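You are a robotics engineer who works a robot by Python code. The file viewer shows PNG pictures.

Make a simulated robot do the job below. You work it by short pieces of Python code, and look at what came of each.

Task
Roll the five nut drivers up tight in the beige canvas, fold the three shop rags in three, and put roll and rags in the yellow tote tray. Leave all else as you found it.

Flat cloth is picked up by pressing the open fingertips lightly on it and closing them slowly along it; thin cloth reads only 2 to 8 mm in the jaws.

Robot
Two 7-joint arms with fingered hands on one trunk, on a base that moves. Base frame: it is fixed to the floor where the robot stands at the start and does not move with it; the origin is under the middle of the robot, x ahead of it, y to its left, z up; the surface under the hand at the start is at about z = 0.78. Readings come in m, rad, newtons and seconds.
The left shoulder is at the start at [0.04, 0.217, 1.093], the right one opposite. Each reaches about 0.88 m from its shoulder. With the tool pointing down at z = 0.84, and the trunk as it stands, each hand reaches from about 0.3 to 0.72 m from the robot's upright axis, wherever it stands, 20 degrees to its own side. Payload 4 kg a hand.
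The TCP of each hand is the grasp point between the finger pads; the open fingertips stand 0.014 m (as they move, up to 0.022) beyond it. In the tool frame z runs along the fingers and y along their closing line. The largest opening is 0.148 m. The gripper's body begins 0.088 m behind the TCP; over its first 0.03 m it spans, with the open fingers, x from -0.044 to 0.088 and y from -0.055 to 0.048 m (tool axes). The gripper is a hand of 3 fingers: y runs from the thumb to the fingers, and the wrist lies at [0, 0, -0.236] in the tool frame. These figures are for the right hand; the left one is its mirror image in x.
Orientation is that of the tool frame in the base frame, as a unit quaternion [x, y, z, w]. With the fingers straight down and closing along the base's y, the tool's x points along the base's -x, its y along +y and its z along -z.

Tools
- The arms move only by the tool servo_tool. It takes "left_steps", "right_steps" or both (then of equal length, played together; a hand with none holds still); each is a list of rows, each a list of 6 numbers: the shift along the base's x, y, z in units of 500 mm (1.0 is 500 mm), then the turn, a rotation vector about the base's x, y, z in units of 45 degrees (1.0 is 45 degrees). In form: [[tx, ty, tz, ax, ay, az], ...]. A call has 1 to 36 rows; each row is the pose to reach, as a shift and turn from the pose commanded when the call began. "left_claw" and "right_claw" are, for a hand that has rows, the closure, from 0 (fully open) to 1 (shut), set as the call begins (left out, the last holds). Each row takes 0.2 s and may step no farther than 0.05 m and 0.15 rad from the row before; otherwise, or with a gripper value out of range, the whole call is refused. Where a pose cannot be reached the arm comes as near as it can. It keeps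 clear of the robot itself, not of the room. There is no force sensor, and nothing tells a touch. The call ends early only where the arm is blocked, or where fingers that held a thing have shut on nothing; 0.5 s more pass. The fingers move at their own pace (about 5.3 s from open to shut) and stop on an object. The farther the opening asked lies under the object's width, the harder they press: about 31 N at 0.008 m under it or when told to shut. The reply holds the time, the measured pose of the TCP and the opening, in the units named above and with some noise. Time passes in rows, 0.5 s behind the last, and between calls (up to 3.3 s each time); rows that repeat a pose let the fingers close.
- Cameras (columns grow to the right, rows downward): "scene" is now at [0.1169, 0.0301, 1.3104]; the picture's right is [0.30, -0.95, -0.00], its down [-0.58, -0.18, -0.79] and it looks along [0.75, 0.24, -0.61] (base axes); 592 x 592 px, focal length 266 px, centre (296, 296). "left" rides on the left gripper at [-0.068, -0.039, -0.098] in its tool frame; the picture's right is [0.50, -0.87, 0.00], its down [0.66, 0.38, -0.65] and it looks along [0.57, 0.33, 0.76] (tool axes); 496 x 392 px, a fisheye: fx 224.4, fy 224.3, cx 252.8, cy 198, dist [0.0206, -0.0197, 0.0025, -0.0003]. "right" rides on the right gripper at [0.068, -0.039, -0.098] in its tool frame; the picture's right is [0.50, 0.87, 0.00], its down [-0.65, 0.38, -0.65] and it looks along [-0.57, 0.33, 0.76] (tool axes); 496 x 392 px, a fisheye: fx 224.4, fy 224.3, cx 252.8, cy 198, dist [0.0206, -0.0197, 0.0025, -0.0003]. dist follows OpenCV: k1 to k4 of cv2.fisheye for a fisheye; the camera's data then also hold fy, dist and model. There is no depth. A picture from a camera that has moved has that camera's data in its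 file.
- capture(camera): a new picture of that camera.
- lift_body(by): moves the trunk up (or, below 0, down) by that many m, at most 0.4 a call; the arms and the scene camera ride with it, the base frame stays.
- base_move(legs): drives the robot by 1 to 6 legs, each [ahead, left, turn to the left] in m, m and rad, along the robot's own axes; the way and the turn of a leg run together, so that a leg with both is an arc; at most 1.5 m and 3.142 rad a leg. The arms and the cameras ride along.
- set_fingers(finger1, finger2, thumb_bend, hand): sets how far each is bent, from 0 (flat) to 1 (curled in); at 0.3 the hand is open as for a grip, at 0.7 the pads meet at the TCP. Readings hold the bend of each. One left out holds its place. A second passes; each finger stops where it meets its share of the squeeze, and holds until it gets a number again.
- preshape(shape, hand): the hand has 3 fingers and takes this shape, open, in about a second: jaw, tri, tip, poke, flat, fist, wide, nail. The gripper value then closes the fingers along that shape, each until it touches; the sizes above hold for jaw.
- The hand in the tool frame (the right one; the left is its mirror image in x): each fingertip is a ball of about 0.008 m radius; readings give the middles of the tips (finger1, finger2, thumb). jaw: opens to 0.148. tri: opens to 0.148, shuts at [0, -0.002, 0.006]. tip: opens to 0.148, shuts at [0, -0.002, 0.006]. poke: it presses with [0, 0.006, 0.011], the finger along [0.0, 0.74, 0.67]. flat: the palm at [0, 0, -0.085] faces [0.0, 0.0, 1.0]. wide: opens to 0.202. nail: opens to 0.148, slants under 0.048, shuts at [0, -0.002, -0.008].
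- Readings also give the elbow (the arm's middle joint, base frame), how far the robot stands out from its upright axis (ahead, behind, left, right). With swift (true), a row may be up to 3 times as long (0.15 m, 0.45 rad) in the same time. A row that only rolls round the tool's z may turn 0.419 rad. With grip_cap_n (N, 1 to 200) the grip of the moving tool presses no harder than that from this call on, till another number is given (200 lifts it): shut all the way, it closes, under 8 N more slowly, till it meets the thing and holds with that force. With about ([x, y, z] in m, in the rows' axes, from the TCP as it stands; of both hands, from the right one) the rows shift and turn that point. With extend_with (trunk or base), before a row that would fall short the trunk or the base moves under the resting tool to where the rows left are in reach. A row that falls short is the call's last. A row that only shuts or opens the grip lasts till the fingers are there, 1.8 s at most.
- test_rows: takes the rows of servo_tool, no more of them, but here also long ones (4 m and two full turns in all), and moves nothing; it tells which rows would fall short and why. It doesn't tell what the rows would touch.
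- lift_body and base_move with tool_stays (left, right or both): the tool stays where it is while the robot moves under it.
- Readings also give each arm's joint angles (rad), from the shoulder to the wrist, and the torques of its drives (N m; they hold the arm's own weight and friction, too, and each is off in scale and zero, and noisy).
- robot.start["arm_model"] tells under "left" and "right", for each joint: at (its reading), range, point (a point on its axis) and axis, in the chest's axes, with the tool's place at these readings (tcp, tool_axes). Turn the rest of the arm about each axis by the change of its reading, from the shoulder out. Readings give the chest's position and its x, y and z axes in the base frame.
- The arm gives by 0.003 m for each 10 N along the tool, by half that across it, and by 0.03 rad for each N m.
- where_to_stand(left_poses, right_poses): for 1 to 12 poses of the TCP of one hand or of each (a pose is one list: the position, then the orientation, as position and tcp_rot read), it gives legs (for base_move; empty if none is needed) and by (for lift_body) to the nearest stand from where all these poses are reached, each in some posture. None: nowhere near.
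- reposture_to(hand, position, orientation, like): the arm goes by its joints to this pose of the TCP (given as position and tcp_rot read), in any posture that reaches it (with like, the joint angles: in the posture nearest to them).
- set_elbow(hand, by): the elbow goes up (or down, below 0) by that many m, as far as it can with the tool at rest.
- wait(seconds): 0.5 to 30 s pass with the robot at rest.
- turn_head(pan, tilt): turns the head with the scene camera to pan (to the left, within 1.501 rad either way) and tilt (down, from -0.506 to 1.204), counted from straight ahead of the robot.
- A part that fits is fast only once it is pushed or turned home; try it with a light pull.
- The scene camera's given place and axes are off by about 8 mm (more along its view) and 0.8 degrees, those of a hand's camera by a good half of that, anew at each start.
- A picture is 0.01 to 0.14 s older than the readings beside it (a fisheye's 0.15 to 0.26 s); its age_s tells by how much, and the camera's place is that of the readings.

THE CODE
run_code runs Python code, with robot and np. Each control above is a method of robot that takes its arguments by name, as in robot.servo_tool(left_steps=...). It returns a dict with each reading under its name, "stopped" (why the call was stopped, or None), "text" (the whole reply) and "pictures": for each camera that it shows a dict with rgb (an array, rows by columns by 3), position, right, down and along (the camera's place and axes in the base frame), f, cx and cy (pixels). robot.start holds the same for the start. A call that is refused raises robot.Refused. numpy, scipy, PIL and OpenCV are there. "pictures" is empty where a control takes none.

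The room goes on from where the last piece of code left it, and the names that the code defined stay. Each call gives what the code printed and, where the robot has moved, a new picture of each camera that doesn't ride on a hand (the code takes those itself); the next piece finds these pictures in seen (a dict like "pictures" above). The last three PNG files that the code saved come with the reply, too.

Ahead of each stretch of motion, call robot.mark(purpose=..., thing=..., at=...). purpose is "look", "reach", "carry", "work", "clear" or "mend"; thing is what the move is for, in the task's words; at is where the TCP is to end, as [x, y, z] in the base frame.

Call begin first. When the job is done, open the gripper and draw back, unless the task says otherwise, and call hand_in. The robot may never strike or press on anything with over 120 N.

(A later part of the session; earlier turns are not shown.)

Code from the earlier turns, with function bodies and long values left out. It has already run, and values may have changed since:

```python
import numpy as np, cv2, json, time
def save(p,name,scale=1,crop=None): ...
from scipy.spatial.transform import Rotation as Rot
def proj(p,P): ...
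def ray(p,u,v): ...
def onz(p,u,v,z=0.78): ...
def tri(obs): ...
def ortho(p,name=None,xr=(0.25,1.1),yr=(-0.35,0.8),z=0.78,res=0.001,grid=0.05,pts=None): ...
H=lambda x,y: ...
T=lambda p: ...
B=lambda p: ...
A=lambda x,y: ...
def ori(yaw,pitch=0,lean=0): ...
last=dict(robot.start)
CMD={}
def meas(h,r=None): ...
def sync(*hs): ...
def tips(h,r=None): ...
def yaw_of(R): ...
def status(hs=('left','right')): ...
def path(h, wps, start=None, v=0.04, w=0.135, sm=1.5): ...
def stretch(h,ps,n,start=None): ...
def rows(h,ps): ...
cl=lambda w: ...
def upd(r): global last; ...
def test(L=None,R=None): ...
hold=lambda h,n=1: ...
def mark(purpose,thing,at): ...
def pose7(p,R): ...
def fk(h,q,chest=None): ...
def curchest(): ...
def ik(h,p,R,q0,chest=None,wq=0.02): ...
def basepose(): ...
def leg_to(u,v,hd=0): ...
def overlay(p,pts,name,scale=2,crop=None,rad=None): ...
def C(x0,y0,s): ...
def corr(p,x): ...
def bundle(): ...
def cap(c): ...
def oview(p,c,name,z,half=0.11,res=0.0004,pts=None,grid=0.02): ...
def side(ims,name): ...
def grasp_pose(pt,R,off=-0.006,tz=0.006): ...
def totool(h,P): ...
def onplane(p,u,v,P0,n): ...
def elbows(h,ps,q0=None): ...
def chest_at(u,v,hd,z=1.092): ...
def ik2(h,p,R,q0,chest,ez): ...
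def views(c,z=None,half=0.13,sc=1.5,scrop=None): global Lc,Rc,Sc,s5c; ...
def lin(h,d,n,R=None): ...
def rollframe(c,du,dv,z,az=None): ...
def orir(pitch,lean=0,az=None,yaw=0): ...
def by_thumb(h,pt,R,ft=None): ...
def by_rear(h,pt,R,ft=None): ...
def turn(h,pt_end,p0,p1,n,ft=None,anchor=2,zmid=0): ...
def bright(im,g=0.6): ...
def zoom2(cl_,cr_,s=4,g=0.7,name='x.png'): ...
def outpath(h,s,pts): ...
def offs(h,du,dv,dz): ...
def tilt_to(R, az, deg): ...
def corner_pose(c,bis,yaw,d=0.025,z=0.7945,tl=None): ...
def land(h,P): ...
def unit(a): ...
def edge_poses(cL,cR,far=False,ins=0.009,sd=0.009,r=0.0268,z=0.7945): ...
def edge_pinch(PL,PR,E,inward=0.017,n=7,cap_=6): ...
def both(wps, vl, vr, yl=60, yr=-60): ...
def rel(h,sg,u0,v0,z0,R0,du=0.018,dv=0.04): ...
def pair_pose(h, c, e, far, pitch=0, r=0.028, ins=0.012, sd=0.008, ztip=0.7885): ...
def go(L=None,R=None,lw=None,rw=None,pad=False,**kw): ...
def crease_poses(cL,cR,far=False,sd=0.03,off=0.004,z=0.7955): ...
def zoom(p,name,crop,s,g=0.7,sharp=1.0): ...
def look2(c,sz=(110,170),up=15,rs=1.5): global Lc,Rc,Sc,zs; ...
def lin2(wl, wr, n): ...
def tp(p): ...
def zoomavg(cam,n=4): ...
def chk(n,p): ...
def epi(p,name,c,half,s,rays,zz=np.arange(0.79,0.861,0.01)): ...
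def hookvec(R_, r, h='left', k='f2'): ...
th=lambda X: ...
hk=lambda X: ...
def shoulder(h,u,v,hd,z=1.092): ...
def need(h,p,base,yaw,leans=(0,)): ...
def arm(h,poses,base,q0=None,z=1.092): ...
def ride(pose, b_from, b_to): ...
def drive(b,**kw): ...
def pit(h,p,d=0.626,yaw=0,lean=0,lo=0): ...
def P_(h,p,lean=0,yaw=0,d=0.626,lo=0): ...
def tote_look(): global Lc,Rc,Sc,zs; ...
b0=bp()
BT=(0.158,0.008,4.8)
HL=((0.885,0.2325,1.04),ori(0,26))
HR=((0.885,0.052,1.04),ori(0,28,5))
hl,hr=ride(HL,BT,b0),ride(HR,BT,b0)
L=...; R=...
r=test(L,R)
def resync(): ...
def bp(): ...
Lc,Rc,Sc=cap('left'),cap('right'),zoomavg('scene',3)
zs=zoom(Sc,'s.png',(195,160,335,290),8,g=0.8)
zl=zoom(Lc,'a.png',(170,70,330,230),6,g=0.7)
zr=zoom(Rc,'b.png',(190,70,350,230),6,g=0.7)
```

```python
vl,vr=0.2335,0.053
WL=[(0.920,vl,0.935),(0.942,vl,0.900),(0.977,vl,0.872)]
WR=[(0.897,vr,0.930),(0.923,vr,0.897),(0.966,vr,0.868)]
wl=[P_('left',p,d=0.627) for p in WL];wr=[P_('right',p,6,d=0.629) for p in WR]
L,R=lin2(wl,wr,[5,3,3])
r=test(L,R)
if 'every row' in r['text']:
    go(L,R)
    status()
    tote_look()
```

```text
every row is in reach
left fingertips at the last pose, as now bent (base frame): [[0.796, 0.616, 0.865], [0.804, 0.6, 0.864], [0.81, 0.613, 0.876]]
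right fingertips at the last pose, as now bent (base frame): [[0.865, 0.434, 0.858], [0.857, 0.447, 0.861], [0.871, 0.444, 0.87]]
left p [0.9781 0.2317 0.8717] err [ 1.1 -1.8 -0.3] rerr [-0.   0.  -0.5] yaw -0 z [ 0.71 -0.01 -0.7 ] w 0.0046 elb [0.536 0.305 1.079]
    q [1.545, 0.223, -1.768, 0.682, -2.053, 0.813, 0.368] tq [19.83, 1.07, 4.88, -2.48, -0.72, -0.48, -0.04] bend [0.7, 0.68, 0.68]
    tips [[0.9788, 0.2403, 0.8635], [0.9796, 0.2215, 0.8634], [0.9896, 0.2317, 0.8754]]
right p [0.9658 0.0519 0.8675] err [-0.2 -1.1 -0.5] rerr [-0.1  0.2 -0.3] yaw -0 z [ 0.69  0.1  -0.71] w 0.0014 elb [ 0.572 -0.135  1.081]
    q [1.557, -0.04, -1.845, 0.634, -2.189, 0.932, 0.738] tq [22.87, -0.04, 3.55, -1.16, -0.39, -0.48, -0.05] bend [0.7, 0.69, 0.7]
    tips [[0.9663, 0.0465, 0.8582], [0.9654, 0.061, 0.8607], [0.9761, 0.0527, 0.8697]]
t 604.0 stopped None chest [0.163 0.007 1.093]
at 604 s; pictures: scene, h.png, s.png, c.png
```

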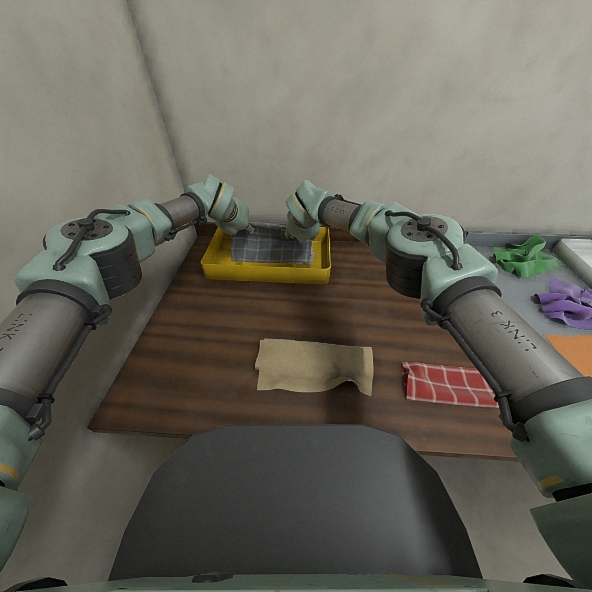

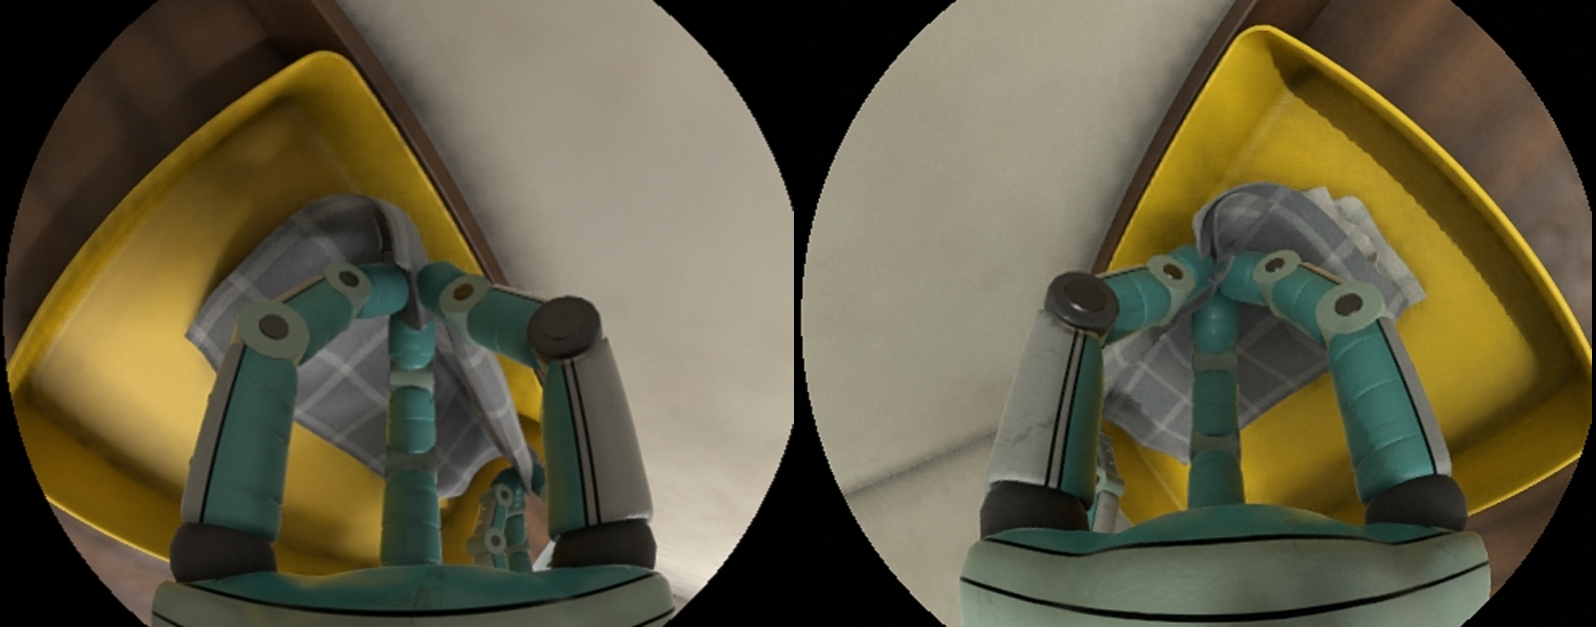

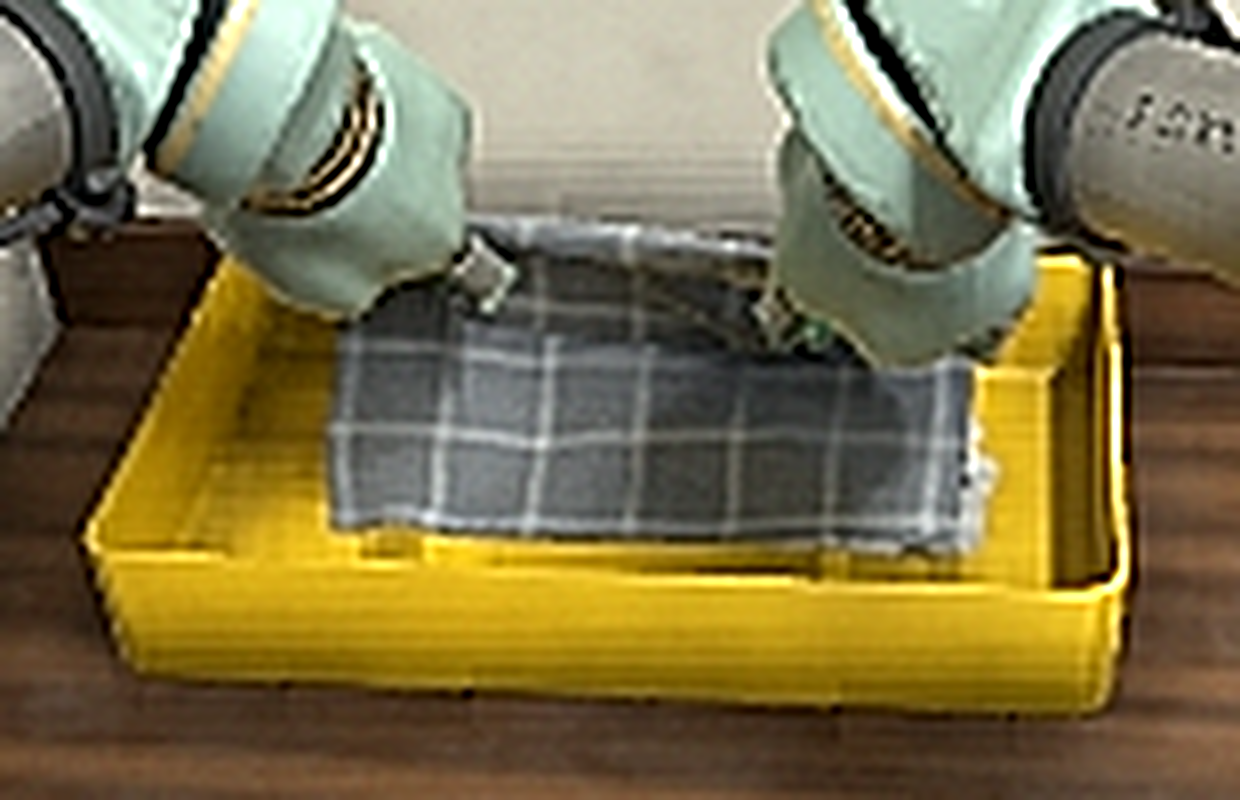

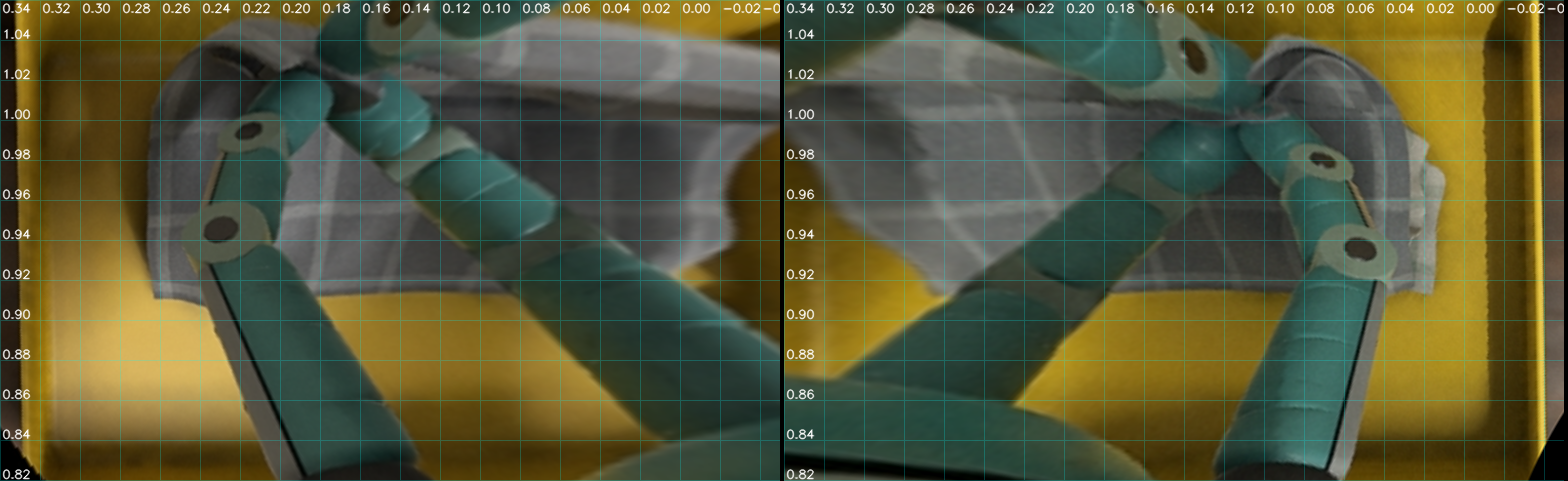

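```python
WL=[(0.968,vl,0.852),(0.948,vl+0.001,0.843),(0.930,vl+0.002,0.831)]
WR=[(0.958,vr,0.850),(0.940,vr-0.001,0.842),(0.926,vr-0.002,0.831)]
wl=[P_('left',p,d=0.627) for p in WL];wr=[P_('right',p,6,d=0.629) for p in WR]
L,R=lin2(wl,wr,[2,2,2])
go(L,R)
status()
def tote_look(z=0.786):
    global Lc,Rc,Sc,zs
    Lc,Rc,Sc=zoomavg('left',3),zoomavg('right',3),zoomavg('scene',6)
    side([cv2.resize(Lc['rgb'],None,fx=1.6,fy=1.6,interpolation=cv2.INTER_CUBIC),cv2.resize(Rc['rgb'],None,fx=1.6,fy=1.6,interpolation=cv2.INTER_CUBIC)],'h.png')
    zs=zoom(Sc,'s.png',(190,195,345,295),8,g=1.0)
    a=ortho(Lc,None,(0.82,1.06),(-0.05,0.34),z,0.0005,0.02);b=ortho(Rc,None,(0.82,1.06),(-0.05,0.34),z,0.0005,0.02)
    side([a,b],'c.png')
tote_look(0.80)
```

```text
left p [0.9304 0.2328 0.8307] err [ 0.4 -2.7 -0.3] rerr [-0.3 -0.4 -0.6] yaw -0 z [ 0.52 -0.01 -0.85] w 0.0046 elb [0.535 0.309 1.078]
    q [1.545, 0.234, -1.792, 0.705, -1.937, 1.047, 0.194] tq [20.59, 1.52, 4.41, -2.63, -0.86, -0.4, 0.02] bend [0.7, 0.68, 0.68]
    tips [[0.9291, 0.2414, 0.8226], [0.9298, 0.2226, 0.8224], [0.9425, 0.2328, 0.8315]]
right p [0.9255 0.0504 0.8311] err [-0.5 -0.6  0.1] rerr [-0.3  0.1 -0.3] yaw -0 z [ 0.53  0.1  -0.84] w 0.0014 elb [ 0.572 -0.138  1.076]
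    q [1.543, -0.035, -1.819, 0.641, -2.049, 1.094, 0.569] tq [22.81, 1.06, 4.21, -2.16, -0.35, -0.38, -0.15] bend [0.7, 0.69, 0.7]
    tips [[0.924, 0.045, 0.822], [0.9236, 0.0595, 0.8245], [0.936, 0.0512, 0.831]]
t 606.1 stopped None chest [0.163 0.006 1.093]
at 606 s; pictures: scene, h.png, s.png, c.png
```

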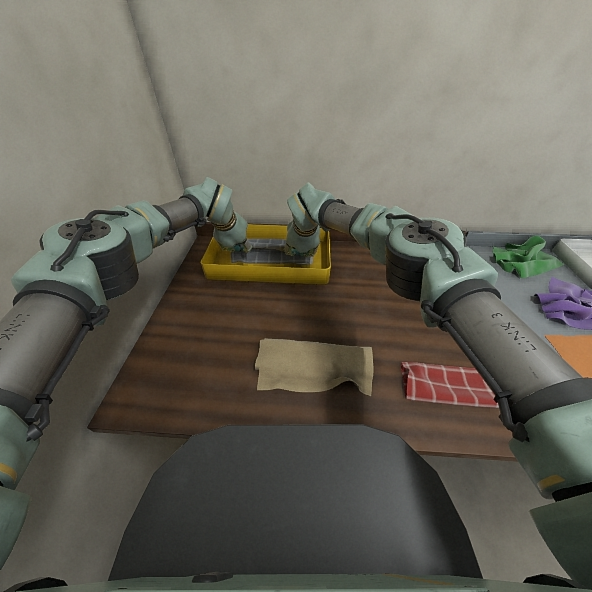

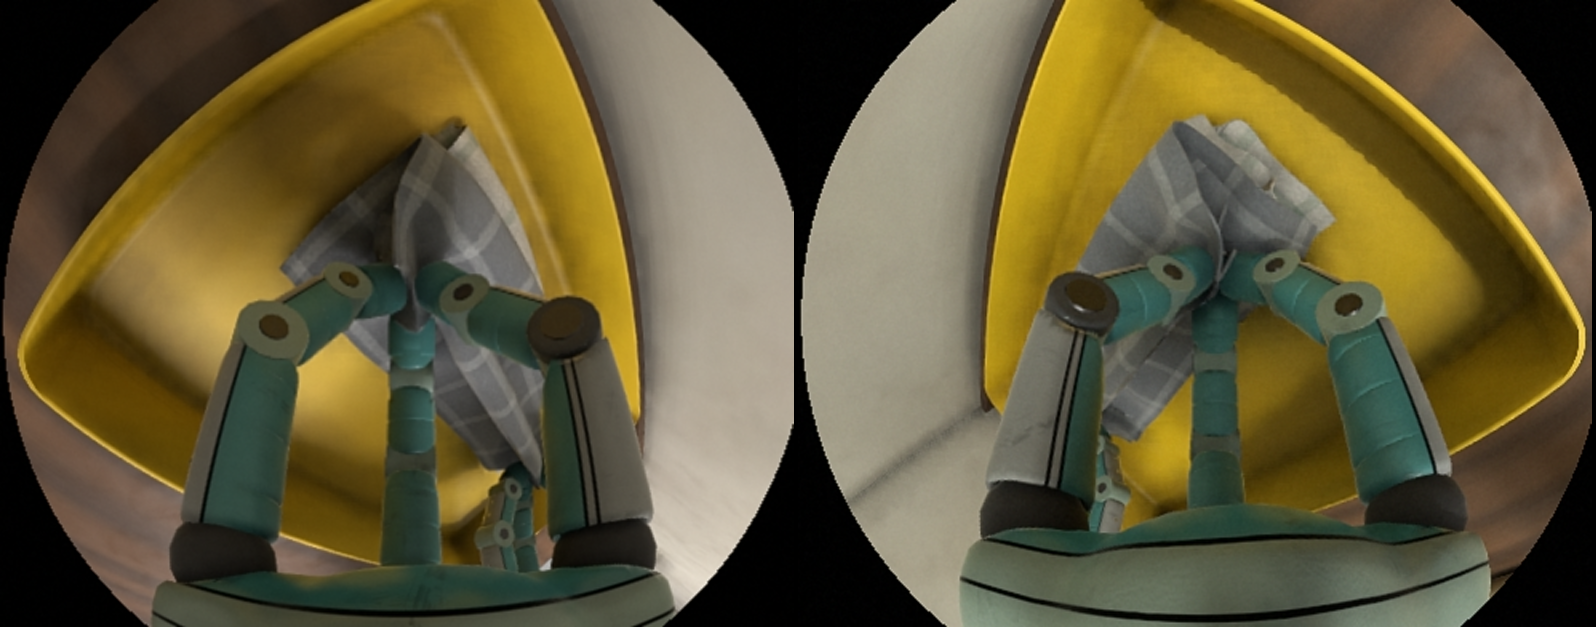

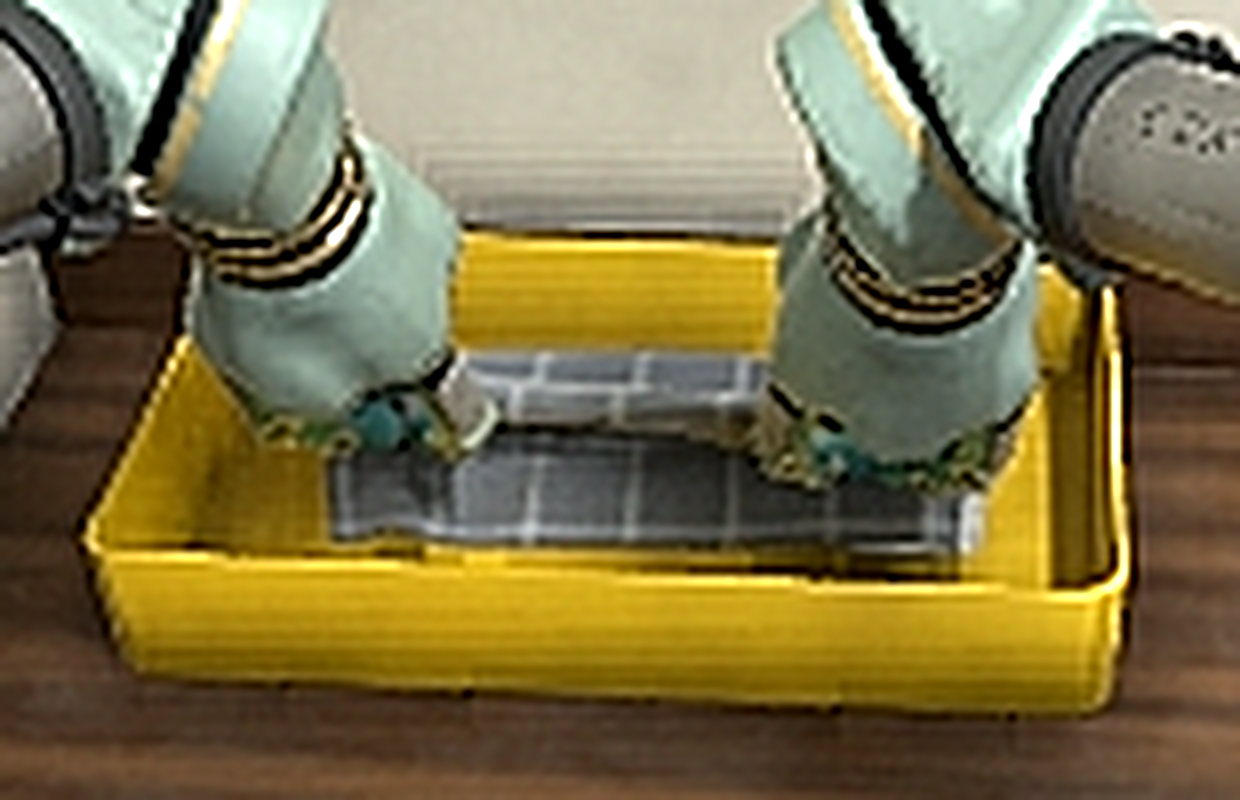

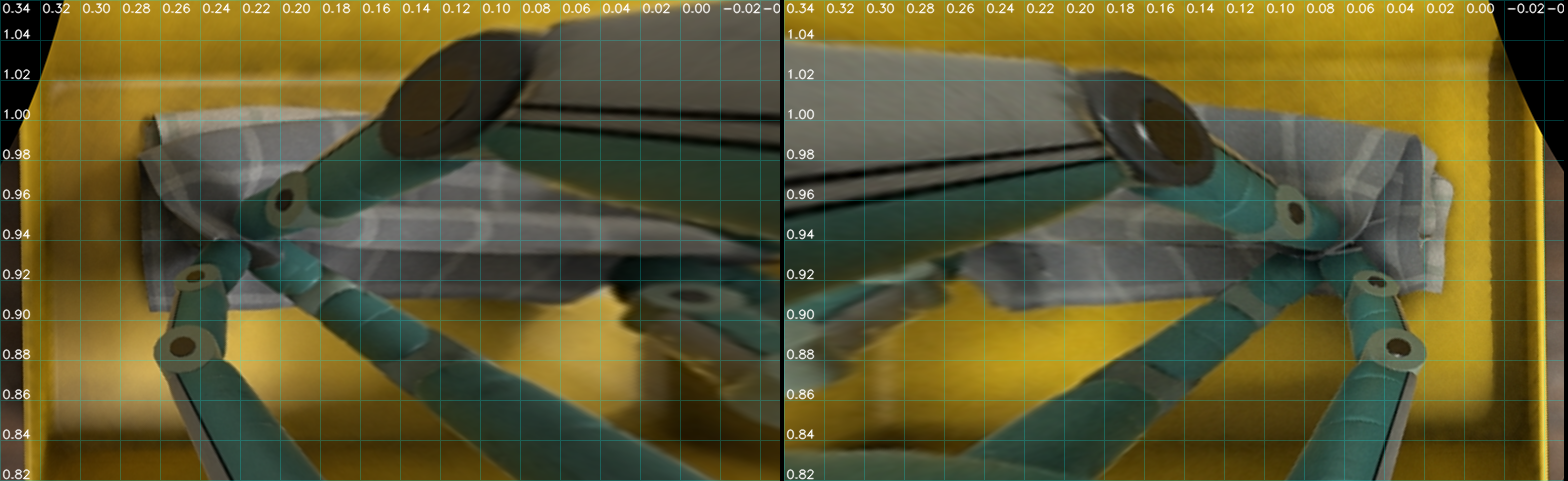

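```python
mark('clear','grey shop rag',(0.89,0.215,0.915))
pL,RL=CMD['left'];pR,RR=CMD['right']
L=[(pL+np.array([-0.0018,0.0008,0.001])*i,RL) for i in range(1,6)]
R=[(pR+np.array([-0.0015,-0.0008,0.001])*i,RR) for i in range(1,6)]
L+=path('left',[P_('left',(0.91,0.235,0.87),d=0.622),P_('left',(0.885,0.215,0.915),d=0.622)],start=L[-1],v=0.025);R+=path('right',[P_('right',(0.908,0.045,0.87),6),P_('right',(0.88,0.03,0.915),5)],start=R[-1],v=0.025)
go(L,R,lw=0.04,rw=0.04,pad=True)
status()
tote_look(0.805)
```

```text
left p [0.8853 0.2125 0.9148] err [ 0.3 -2.5 -0.2] rerr [-0.2 -0.1 -0.6] yaw -1 z [ 0.34 -0.01 -0.94] w 0.0406 elb [0.534 0.304 1.145]
    q [1.735, 0.218, -1.847, 0.761, -1.848, 1.422, 0.049] tq [20.14, 1.68, 5.17, -2.54, -0.5, -0.18, 0.01] bend [0.59, 0.59, 0.59]
    tips [[0.8739, 0.237, 0.9055], [0.874, 0.1881, 0.9049], [0.9133, 0.212, 0.9192]]
right p [0.879  0.0291 0.9151] err [-1.  -0.9  0.1] rerr [-0.   0.1  0. ] yaw 0 z [ 0.31  0.09 -0.95] w 0.0406 elb [ 0.573 -0.159  1.143]
    q [1.724, 0.024, -1.81, 0.707, -1.878, 1.468, 0.33] tq [22.5, 1.63, 3.83, -1.33, -0.06, -0.28, -0.04] bend [0.59, 0.59, 0.59]
    tips [[0.8688, 0.0056, 0.9033], [0.8674, 0.0537, 0.9067], [0.908, 0.0295, 0.9184]]
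t 608.9 stopped None chest [0.163 0.006 1.093]
at 609 s; pictures: scene, h.png, s.png, c.png
```

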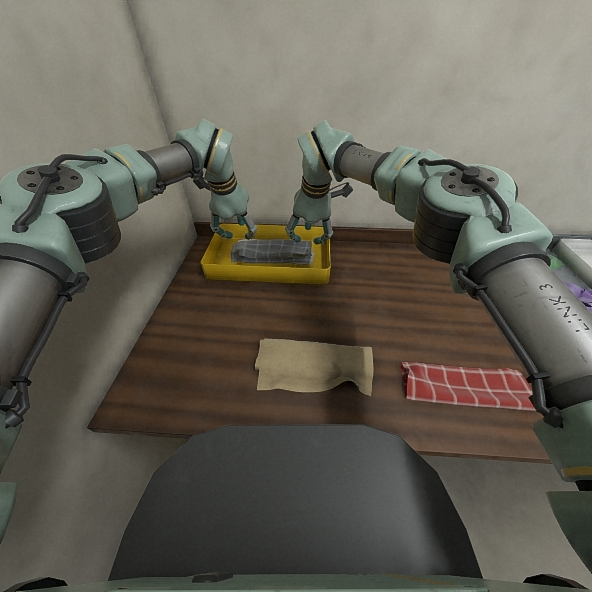

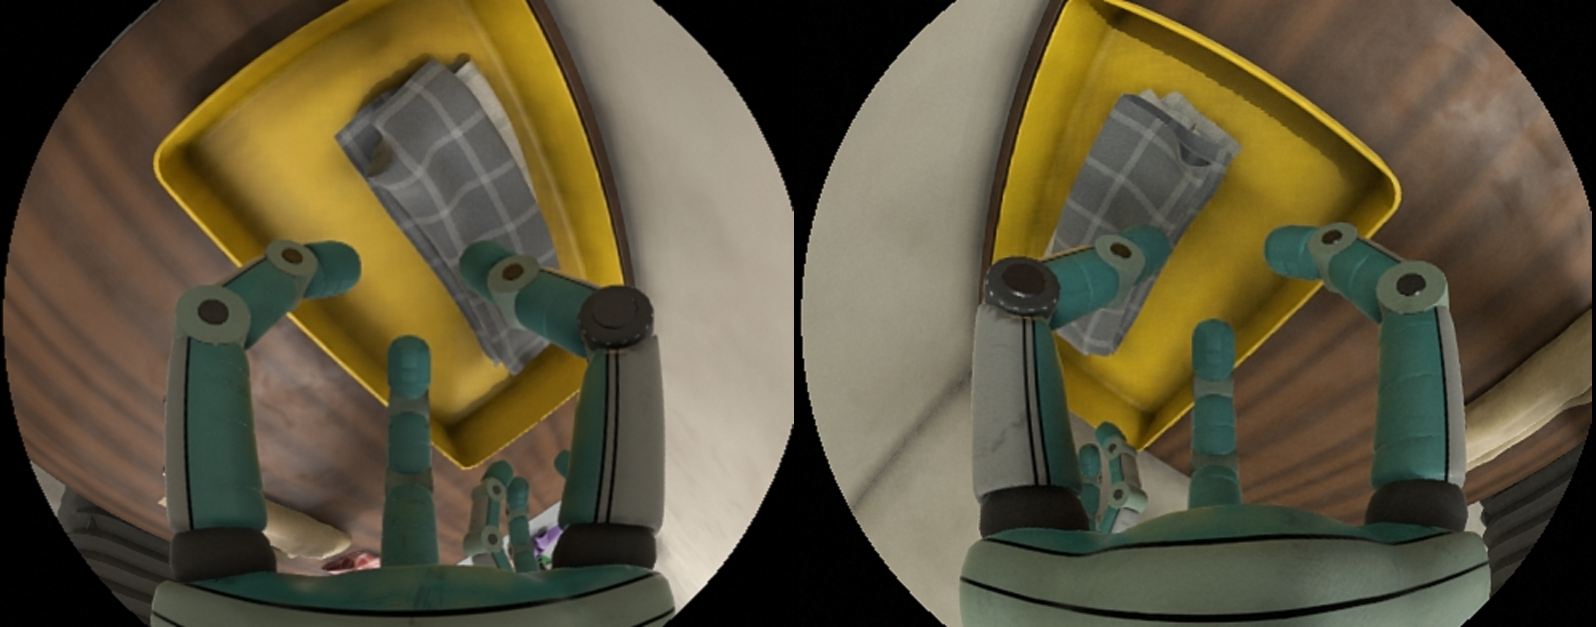

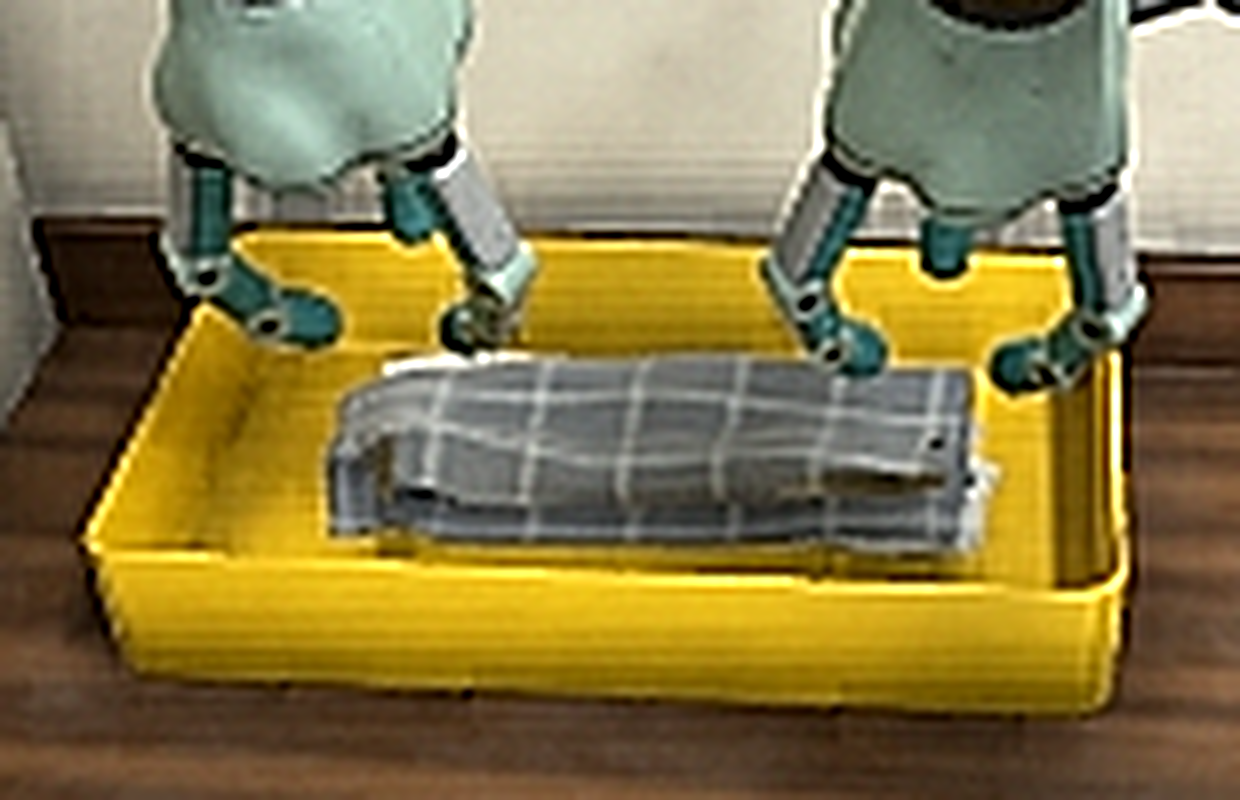

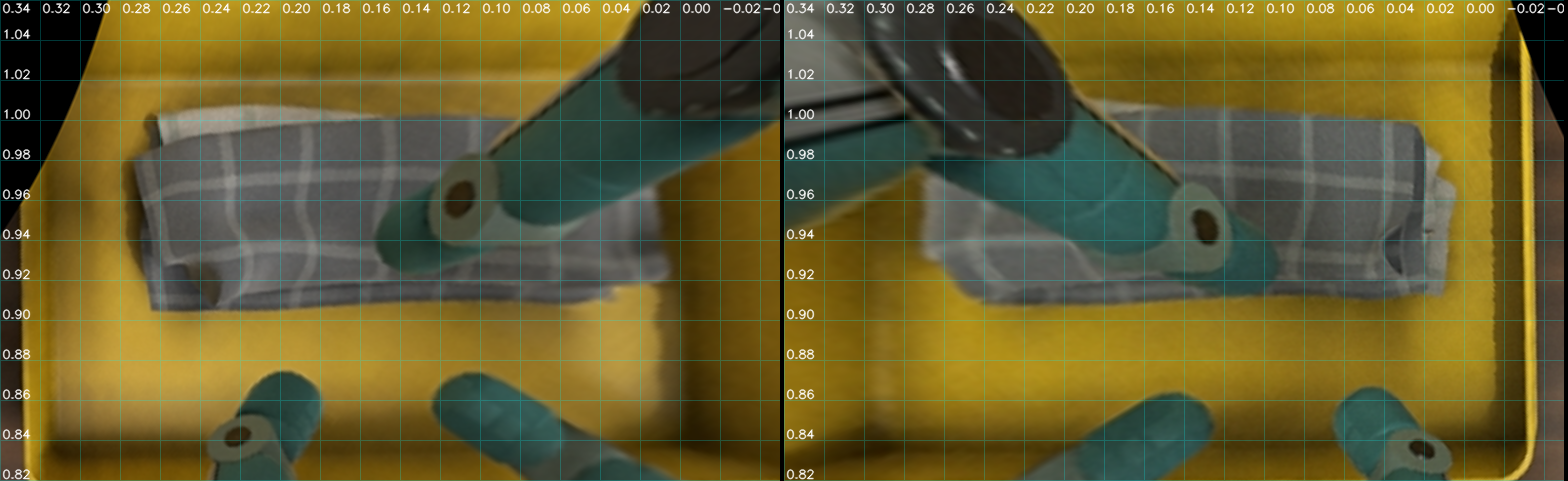

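```python
BG=(0.152,-0.135,4.8)
GL=(np.array([0.522,-0.218,0.86]),ori(0));GR=(np.array([0.522,-0.405,0.86]),ori(0))
print(arm('left',[GL,((0.51,-0.218,0.796),ori(0))],BG).round(2));print(arm('right',[GR,((0.51,-0.405,0.796),ori(0))],BG).round(2))
mark('reach','red shop rag',(0.511,-0.218,0.796))
drive(BG);resync()
L,R=lin2([((0.66,-0.12,0.90),ori(0,6)),GL],[((0.66,-0.305,0.90),ori(0,6)),GR],[8,5])
r=test(L,R)
print(elbows('left',L)[:,1].round(3))
if 'every row' in r['text']:
    go(L,R,lw=0.038,rw=0.038)
    status()
    Lc,Rc,Sc=zoomavg('left',4),zoomavg('right',4),zoomavg('scene',6)
    zl=zoom(Lc,'a.png',(150,40,400,300),4,g=0.8);zr=zoom(Rc,'b.png',(110,40,360,300),4,g=0.8)
    a=ortho(Lc,None,(0.44,0.66),(-0.48,-0.14),0.786,0.00045,0.02);b=ortho(Rc,None,(0.44,0.66),(-0.5,-0.16),0.786,0.00045,0.02)
    side([a,b],'c.png')
```

```text
[[ 0.54  0.06  1.14  0.46  0.    0.    1.72 -0.08 -1.72  1.76 -1.95  1.66  1.23]
 [ 0.54  0.05  1.1   0.45  0.    0.    1.6  -0.09 -1.81  1.78 -2.06  1.59  1.32]]
[[ 0.4  -0.66  1.13  0.31  0.    0.    1.87  1.16 -1.94  2.34 -2.06  1.71  0.72]
 [ 0.41 -0.66  1.1   0.31  0.    0.    1.71  1.15 -2.    2.36 -2.21  1.58  0.83]]
base [ 0.1581 -0.1373  4.7479] None
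every row is in reach
left fingertips at the last pose, as now bent (base frame): [[0.542, 0.03, 0.855], [0.562, -0.015, 0.854], [0.59, 0.025, 0.854]]
right fingertips at the last pose, as now bent (base frame): [[0.638, -0.185, 0.853], [0.619, -0.141, 0.853], [0.667, -0.146, 0.853]]
[0.159 0.169 0.176 0.177 0.175 0.169 0.16  0.149 0.137 0.124 0.11  0.094 0.076 0.061 0.055]
left p [ 0.5221 -0.2158  0.8595] err [ 0.1  2.2 -0.5] rerr [-0.2  0.  -0.3] yaw -0 z [-0. -0. -1.] w 0.0382 elb [0.539 0.06  1.152]
    q [1.744, -0.065, -1.737, 1.806, -1.929, 1.621, 1.271] tq [14.57, 2.19, 7.72, -2.31, -0.32, 0.2, 0.0] bend [0.6, 0.6, 0.6]
    tips [[0.5087, -0.1924, 0.8531], [0.5079, -0.2385, 0.8538], [0.549, -0.2165, 0.8533]]
right p [ 0.5229 -0.4042  0.8595] err [ 0.9  0.8 -0.5] rerr [-0.2 -0.1  0.2] yaw 0 z [ 0. -0. -1.] w 0.0365 elb [ 0.409 -0.654  1.148]
    q [1.953, 1.141, -2.026, 2.372, -2.044, 1.663, 0.77] tq [11.11, -4.1, 5.49, -0.89, 0.04, -0.24, -0.05] bend [0.6, 0.6, 0.6]
    tips [[0.5089, -0.4272, 0.853], [0.5097, -0.3804, 0.8531], [0.5502, -0.4043, 0.8537]]
t 615.2 stopped None chest [ 0.161 -0.138  1.093]
at 615 s; pictures: scene, a.png, b.png, c.png
```

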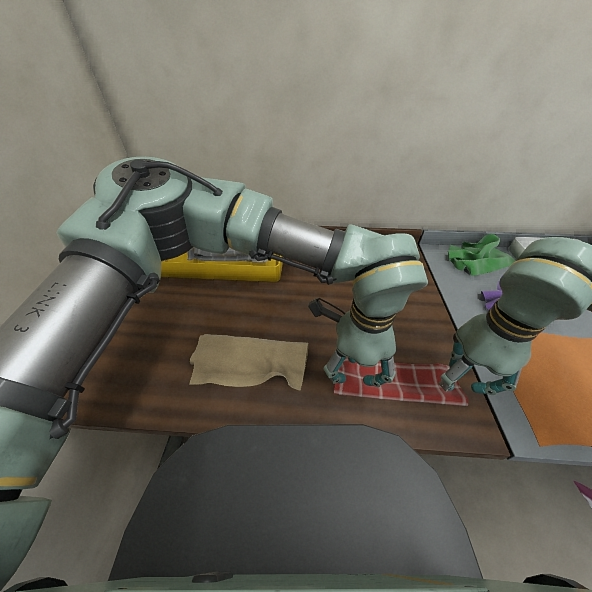

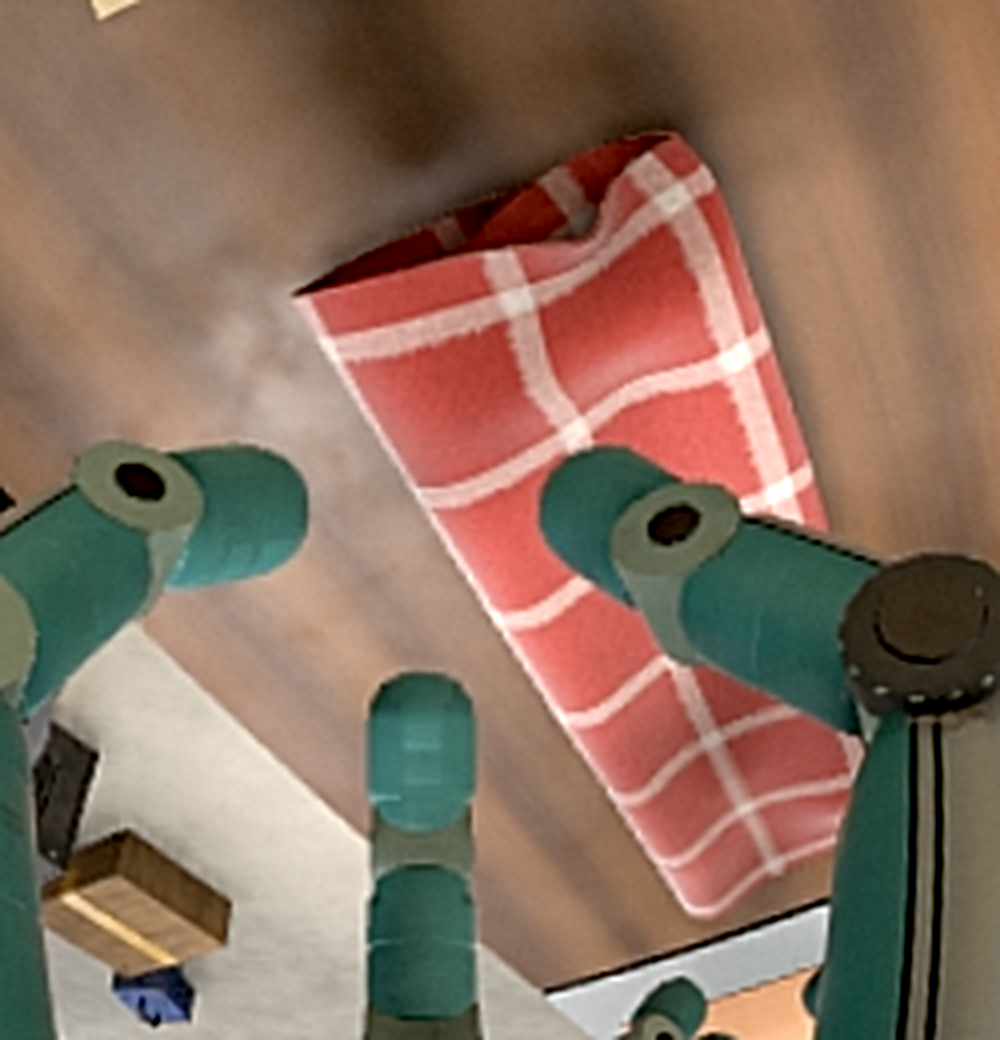

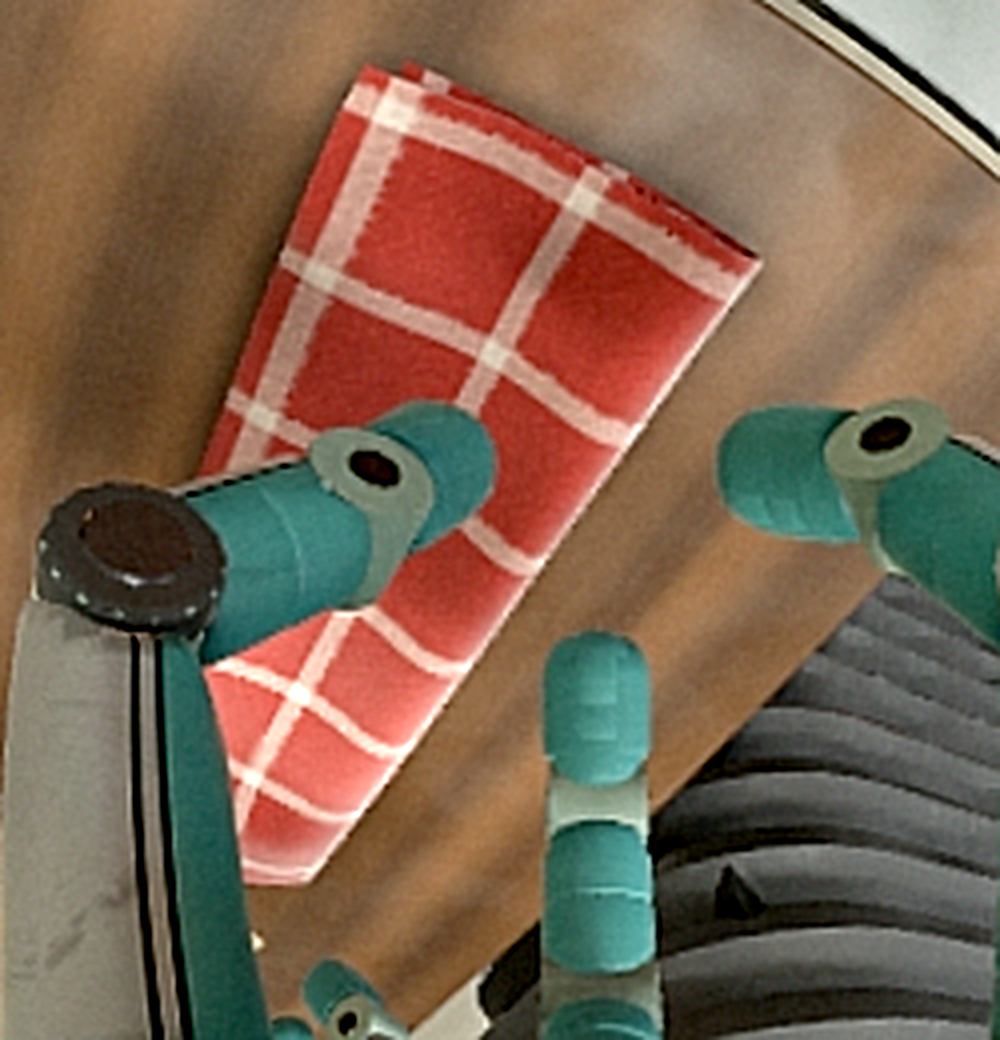

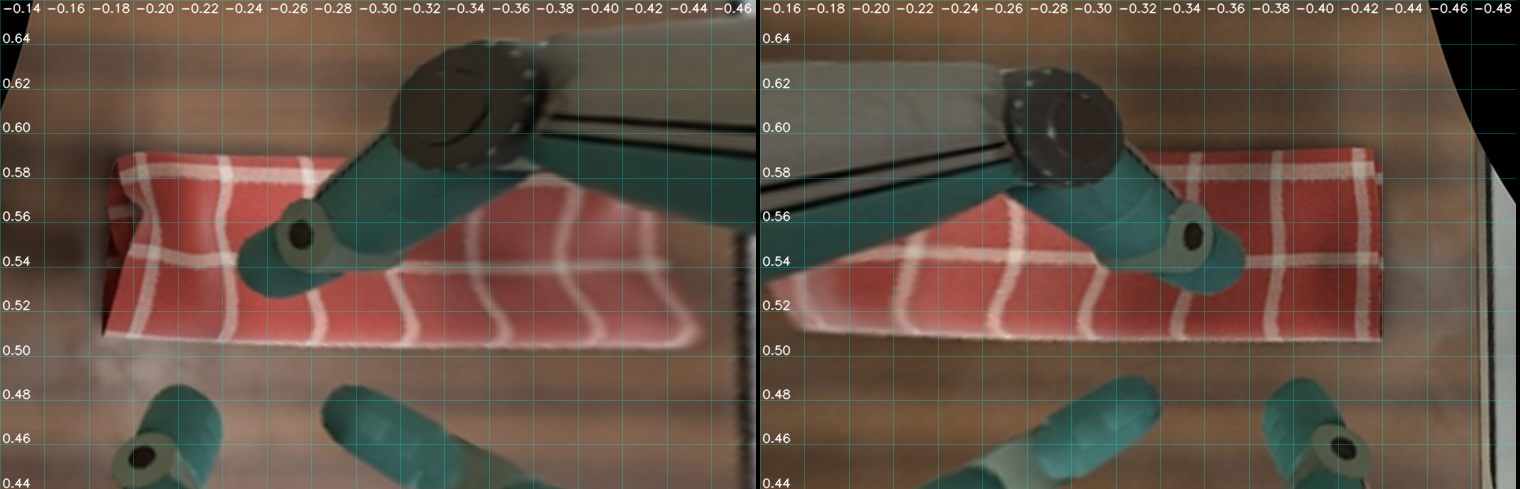

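```python
resync()
PL=(np.array([0.5125,-0.223,0.7958]),ori(0));PR=(np.array([0.5115,-0.403,0.7958]),ori(0))
L,R=lin2([(PL[0]+[0.002,0,0.022],PL[1]),PL],[(PR[0]+[0.001,0,0.022],PR[1]),PR],[2,2])
go(L,R)
print(meas('left')[0].round(4),meas('right')[0].round(4))
go(hold('left',2),hold('right',2),lw=0,rw=0,grip_cap_n=8)
print(last['left_bend'],last['right_bend'])
mark('carry','red shop rag',(0.93,0.233,0.845))
L,R=lin2([((0.526,-0.223,0.83),ori(0,2)),((0.56,-0.221,0.885),ori(0,5))],[((0.525,-0.402,0.83),ori(0,2)),((0.56,-0.399,0.885),ori(0,5))],[3,3])
go(L,R)
status()
Lc,Rc,Sc=zoomavg('left',2),zoomavg('right',2),zoomavg('scene',4)
side([cv2.resize(Lc['rgb'],None,fx=1.6,fy=1.6,interpolation=cv2.INTER_CUBIC),cv2.resize(Rc['rgb'],None,fx=1.6,fy=1.6,interpolation=cv2.INTER_CUBIC)],'h.png')
zs=zoom(Sc,'s.png',(315,300,495,420),7,g=1.0)
```

```text
[ 0.5127 -0.2235  0.7969] [ 0.5116 -0.4027  0.7971]
[0.69, 0.69, 0.7] [0.7, 0.69, 0.67]
left p [ 0.5598 -0.2217  0.8853] err [-0.2 -0.7  0.3] rerr [-0.4 -0.1 -0.5] yaw -0 z [ 0.09 -0.01 -1.  ] w 0.0 elb [0.535 0.056 1.176]
    q [1.81, -0.073, -1.737, 1.731, -1.939, 1.625, 1.206] tq [14.65, 3.02, 7.36, -2.61, -0.44, 0.15, -0.09] bend [0.69, 0.69, 0.7]
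    tips [[0.555, -0.2151, 0.8784], [0.5553, -0.2298, 0.8782], [0.5681, -0.2219, 0.8807]]
right p [ 0.5598 -0.3986  0.8855] err [-0.2  0.4  0.5] rerr [-0.2 -0.   0.2] yaw 0 z [ 0.09 -0.   -1.  ] w 0.0042 elb [ 0.417 -0.646  1.161]
    q [1.991, 1.105, -1.983, 2.309, -2.053, 1.677, 0.742] tq [12.15, -3.46, 6.27, -0.56, -0.06, -0.33, -0.05] bend [0.71, 0.69, 0.68]
    tips [[0.5563, -0.4026, 0.8789], [0.556, -0.3892, 0.8802], [0.5709, -0.3983, 0.8809]]
t 621.2 stopped None chest [ 0.161 -0.138  1.094]
at 621 s; pictures: scene, h.png, s.png
```

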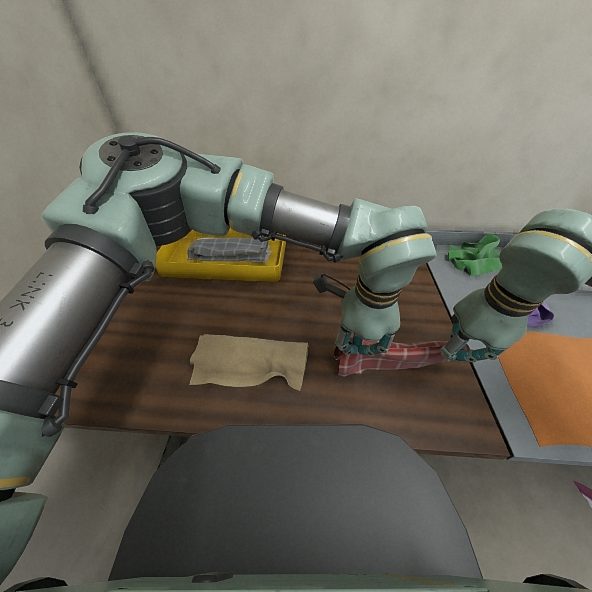

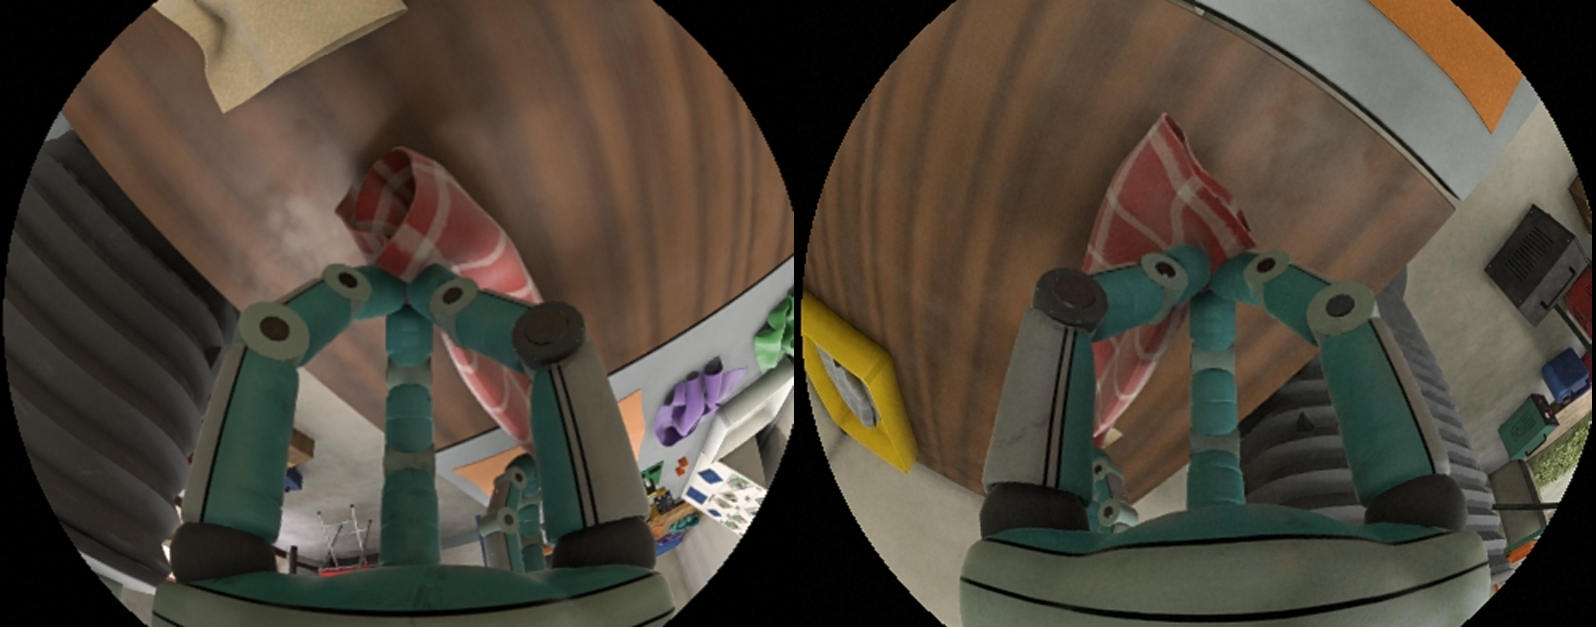

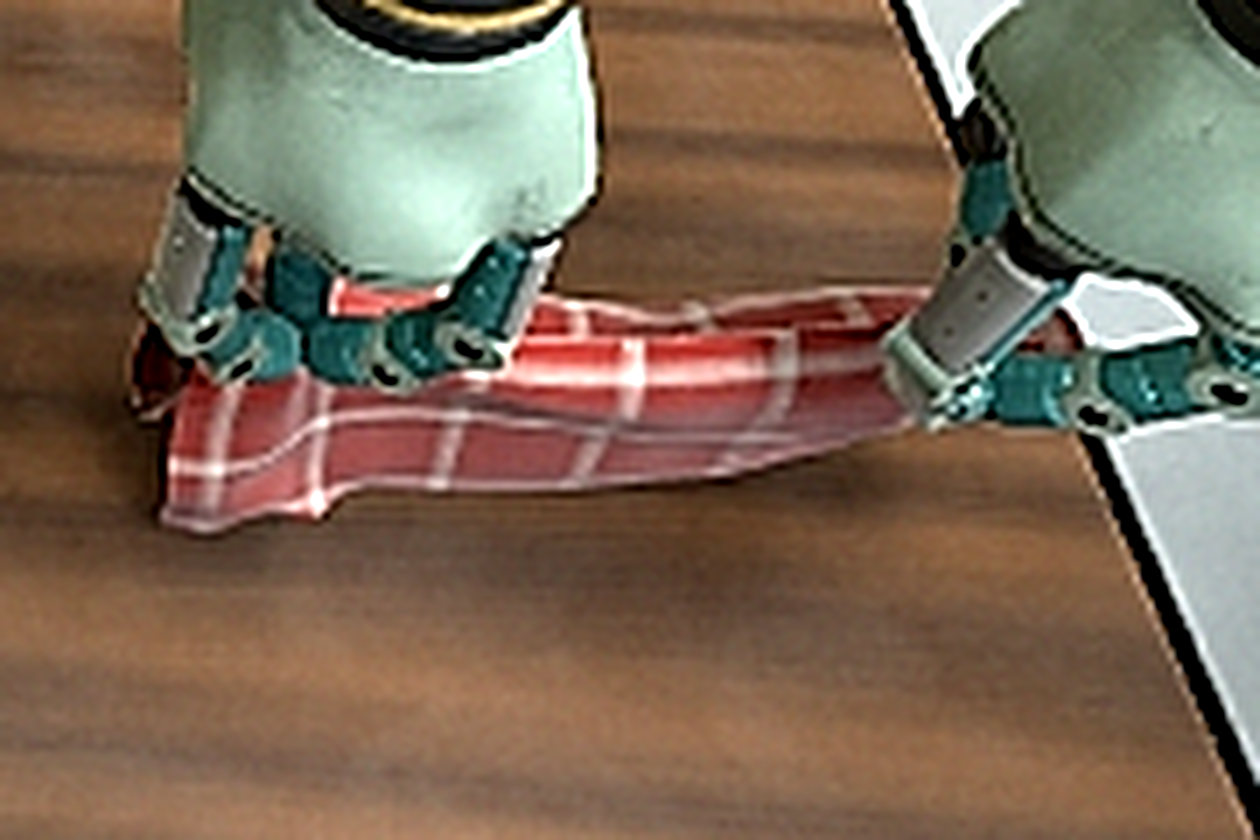

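```python
Lc,Rc=zoomavg('left',5),zoomavg('right',5)
zl=zoom(Lc,'a.png',(190,70,350,230),6,g=0.6);zr=zoom(Rc,'b.png',(160,55,320,215),6,g=0.6)
```

```text
at 622 s; pictures: a.png, b.png
```

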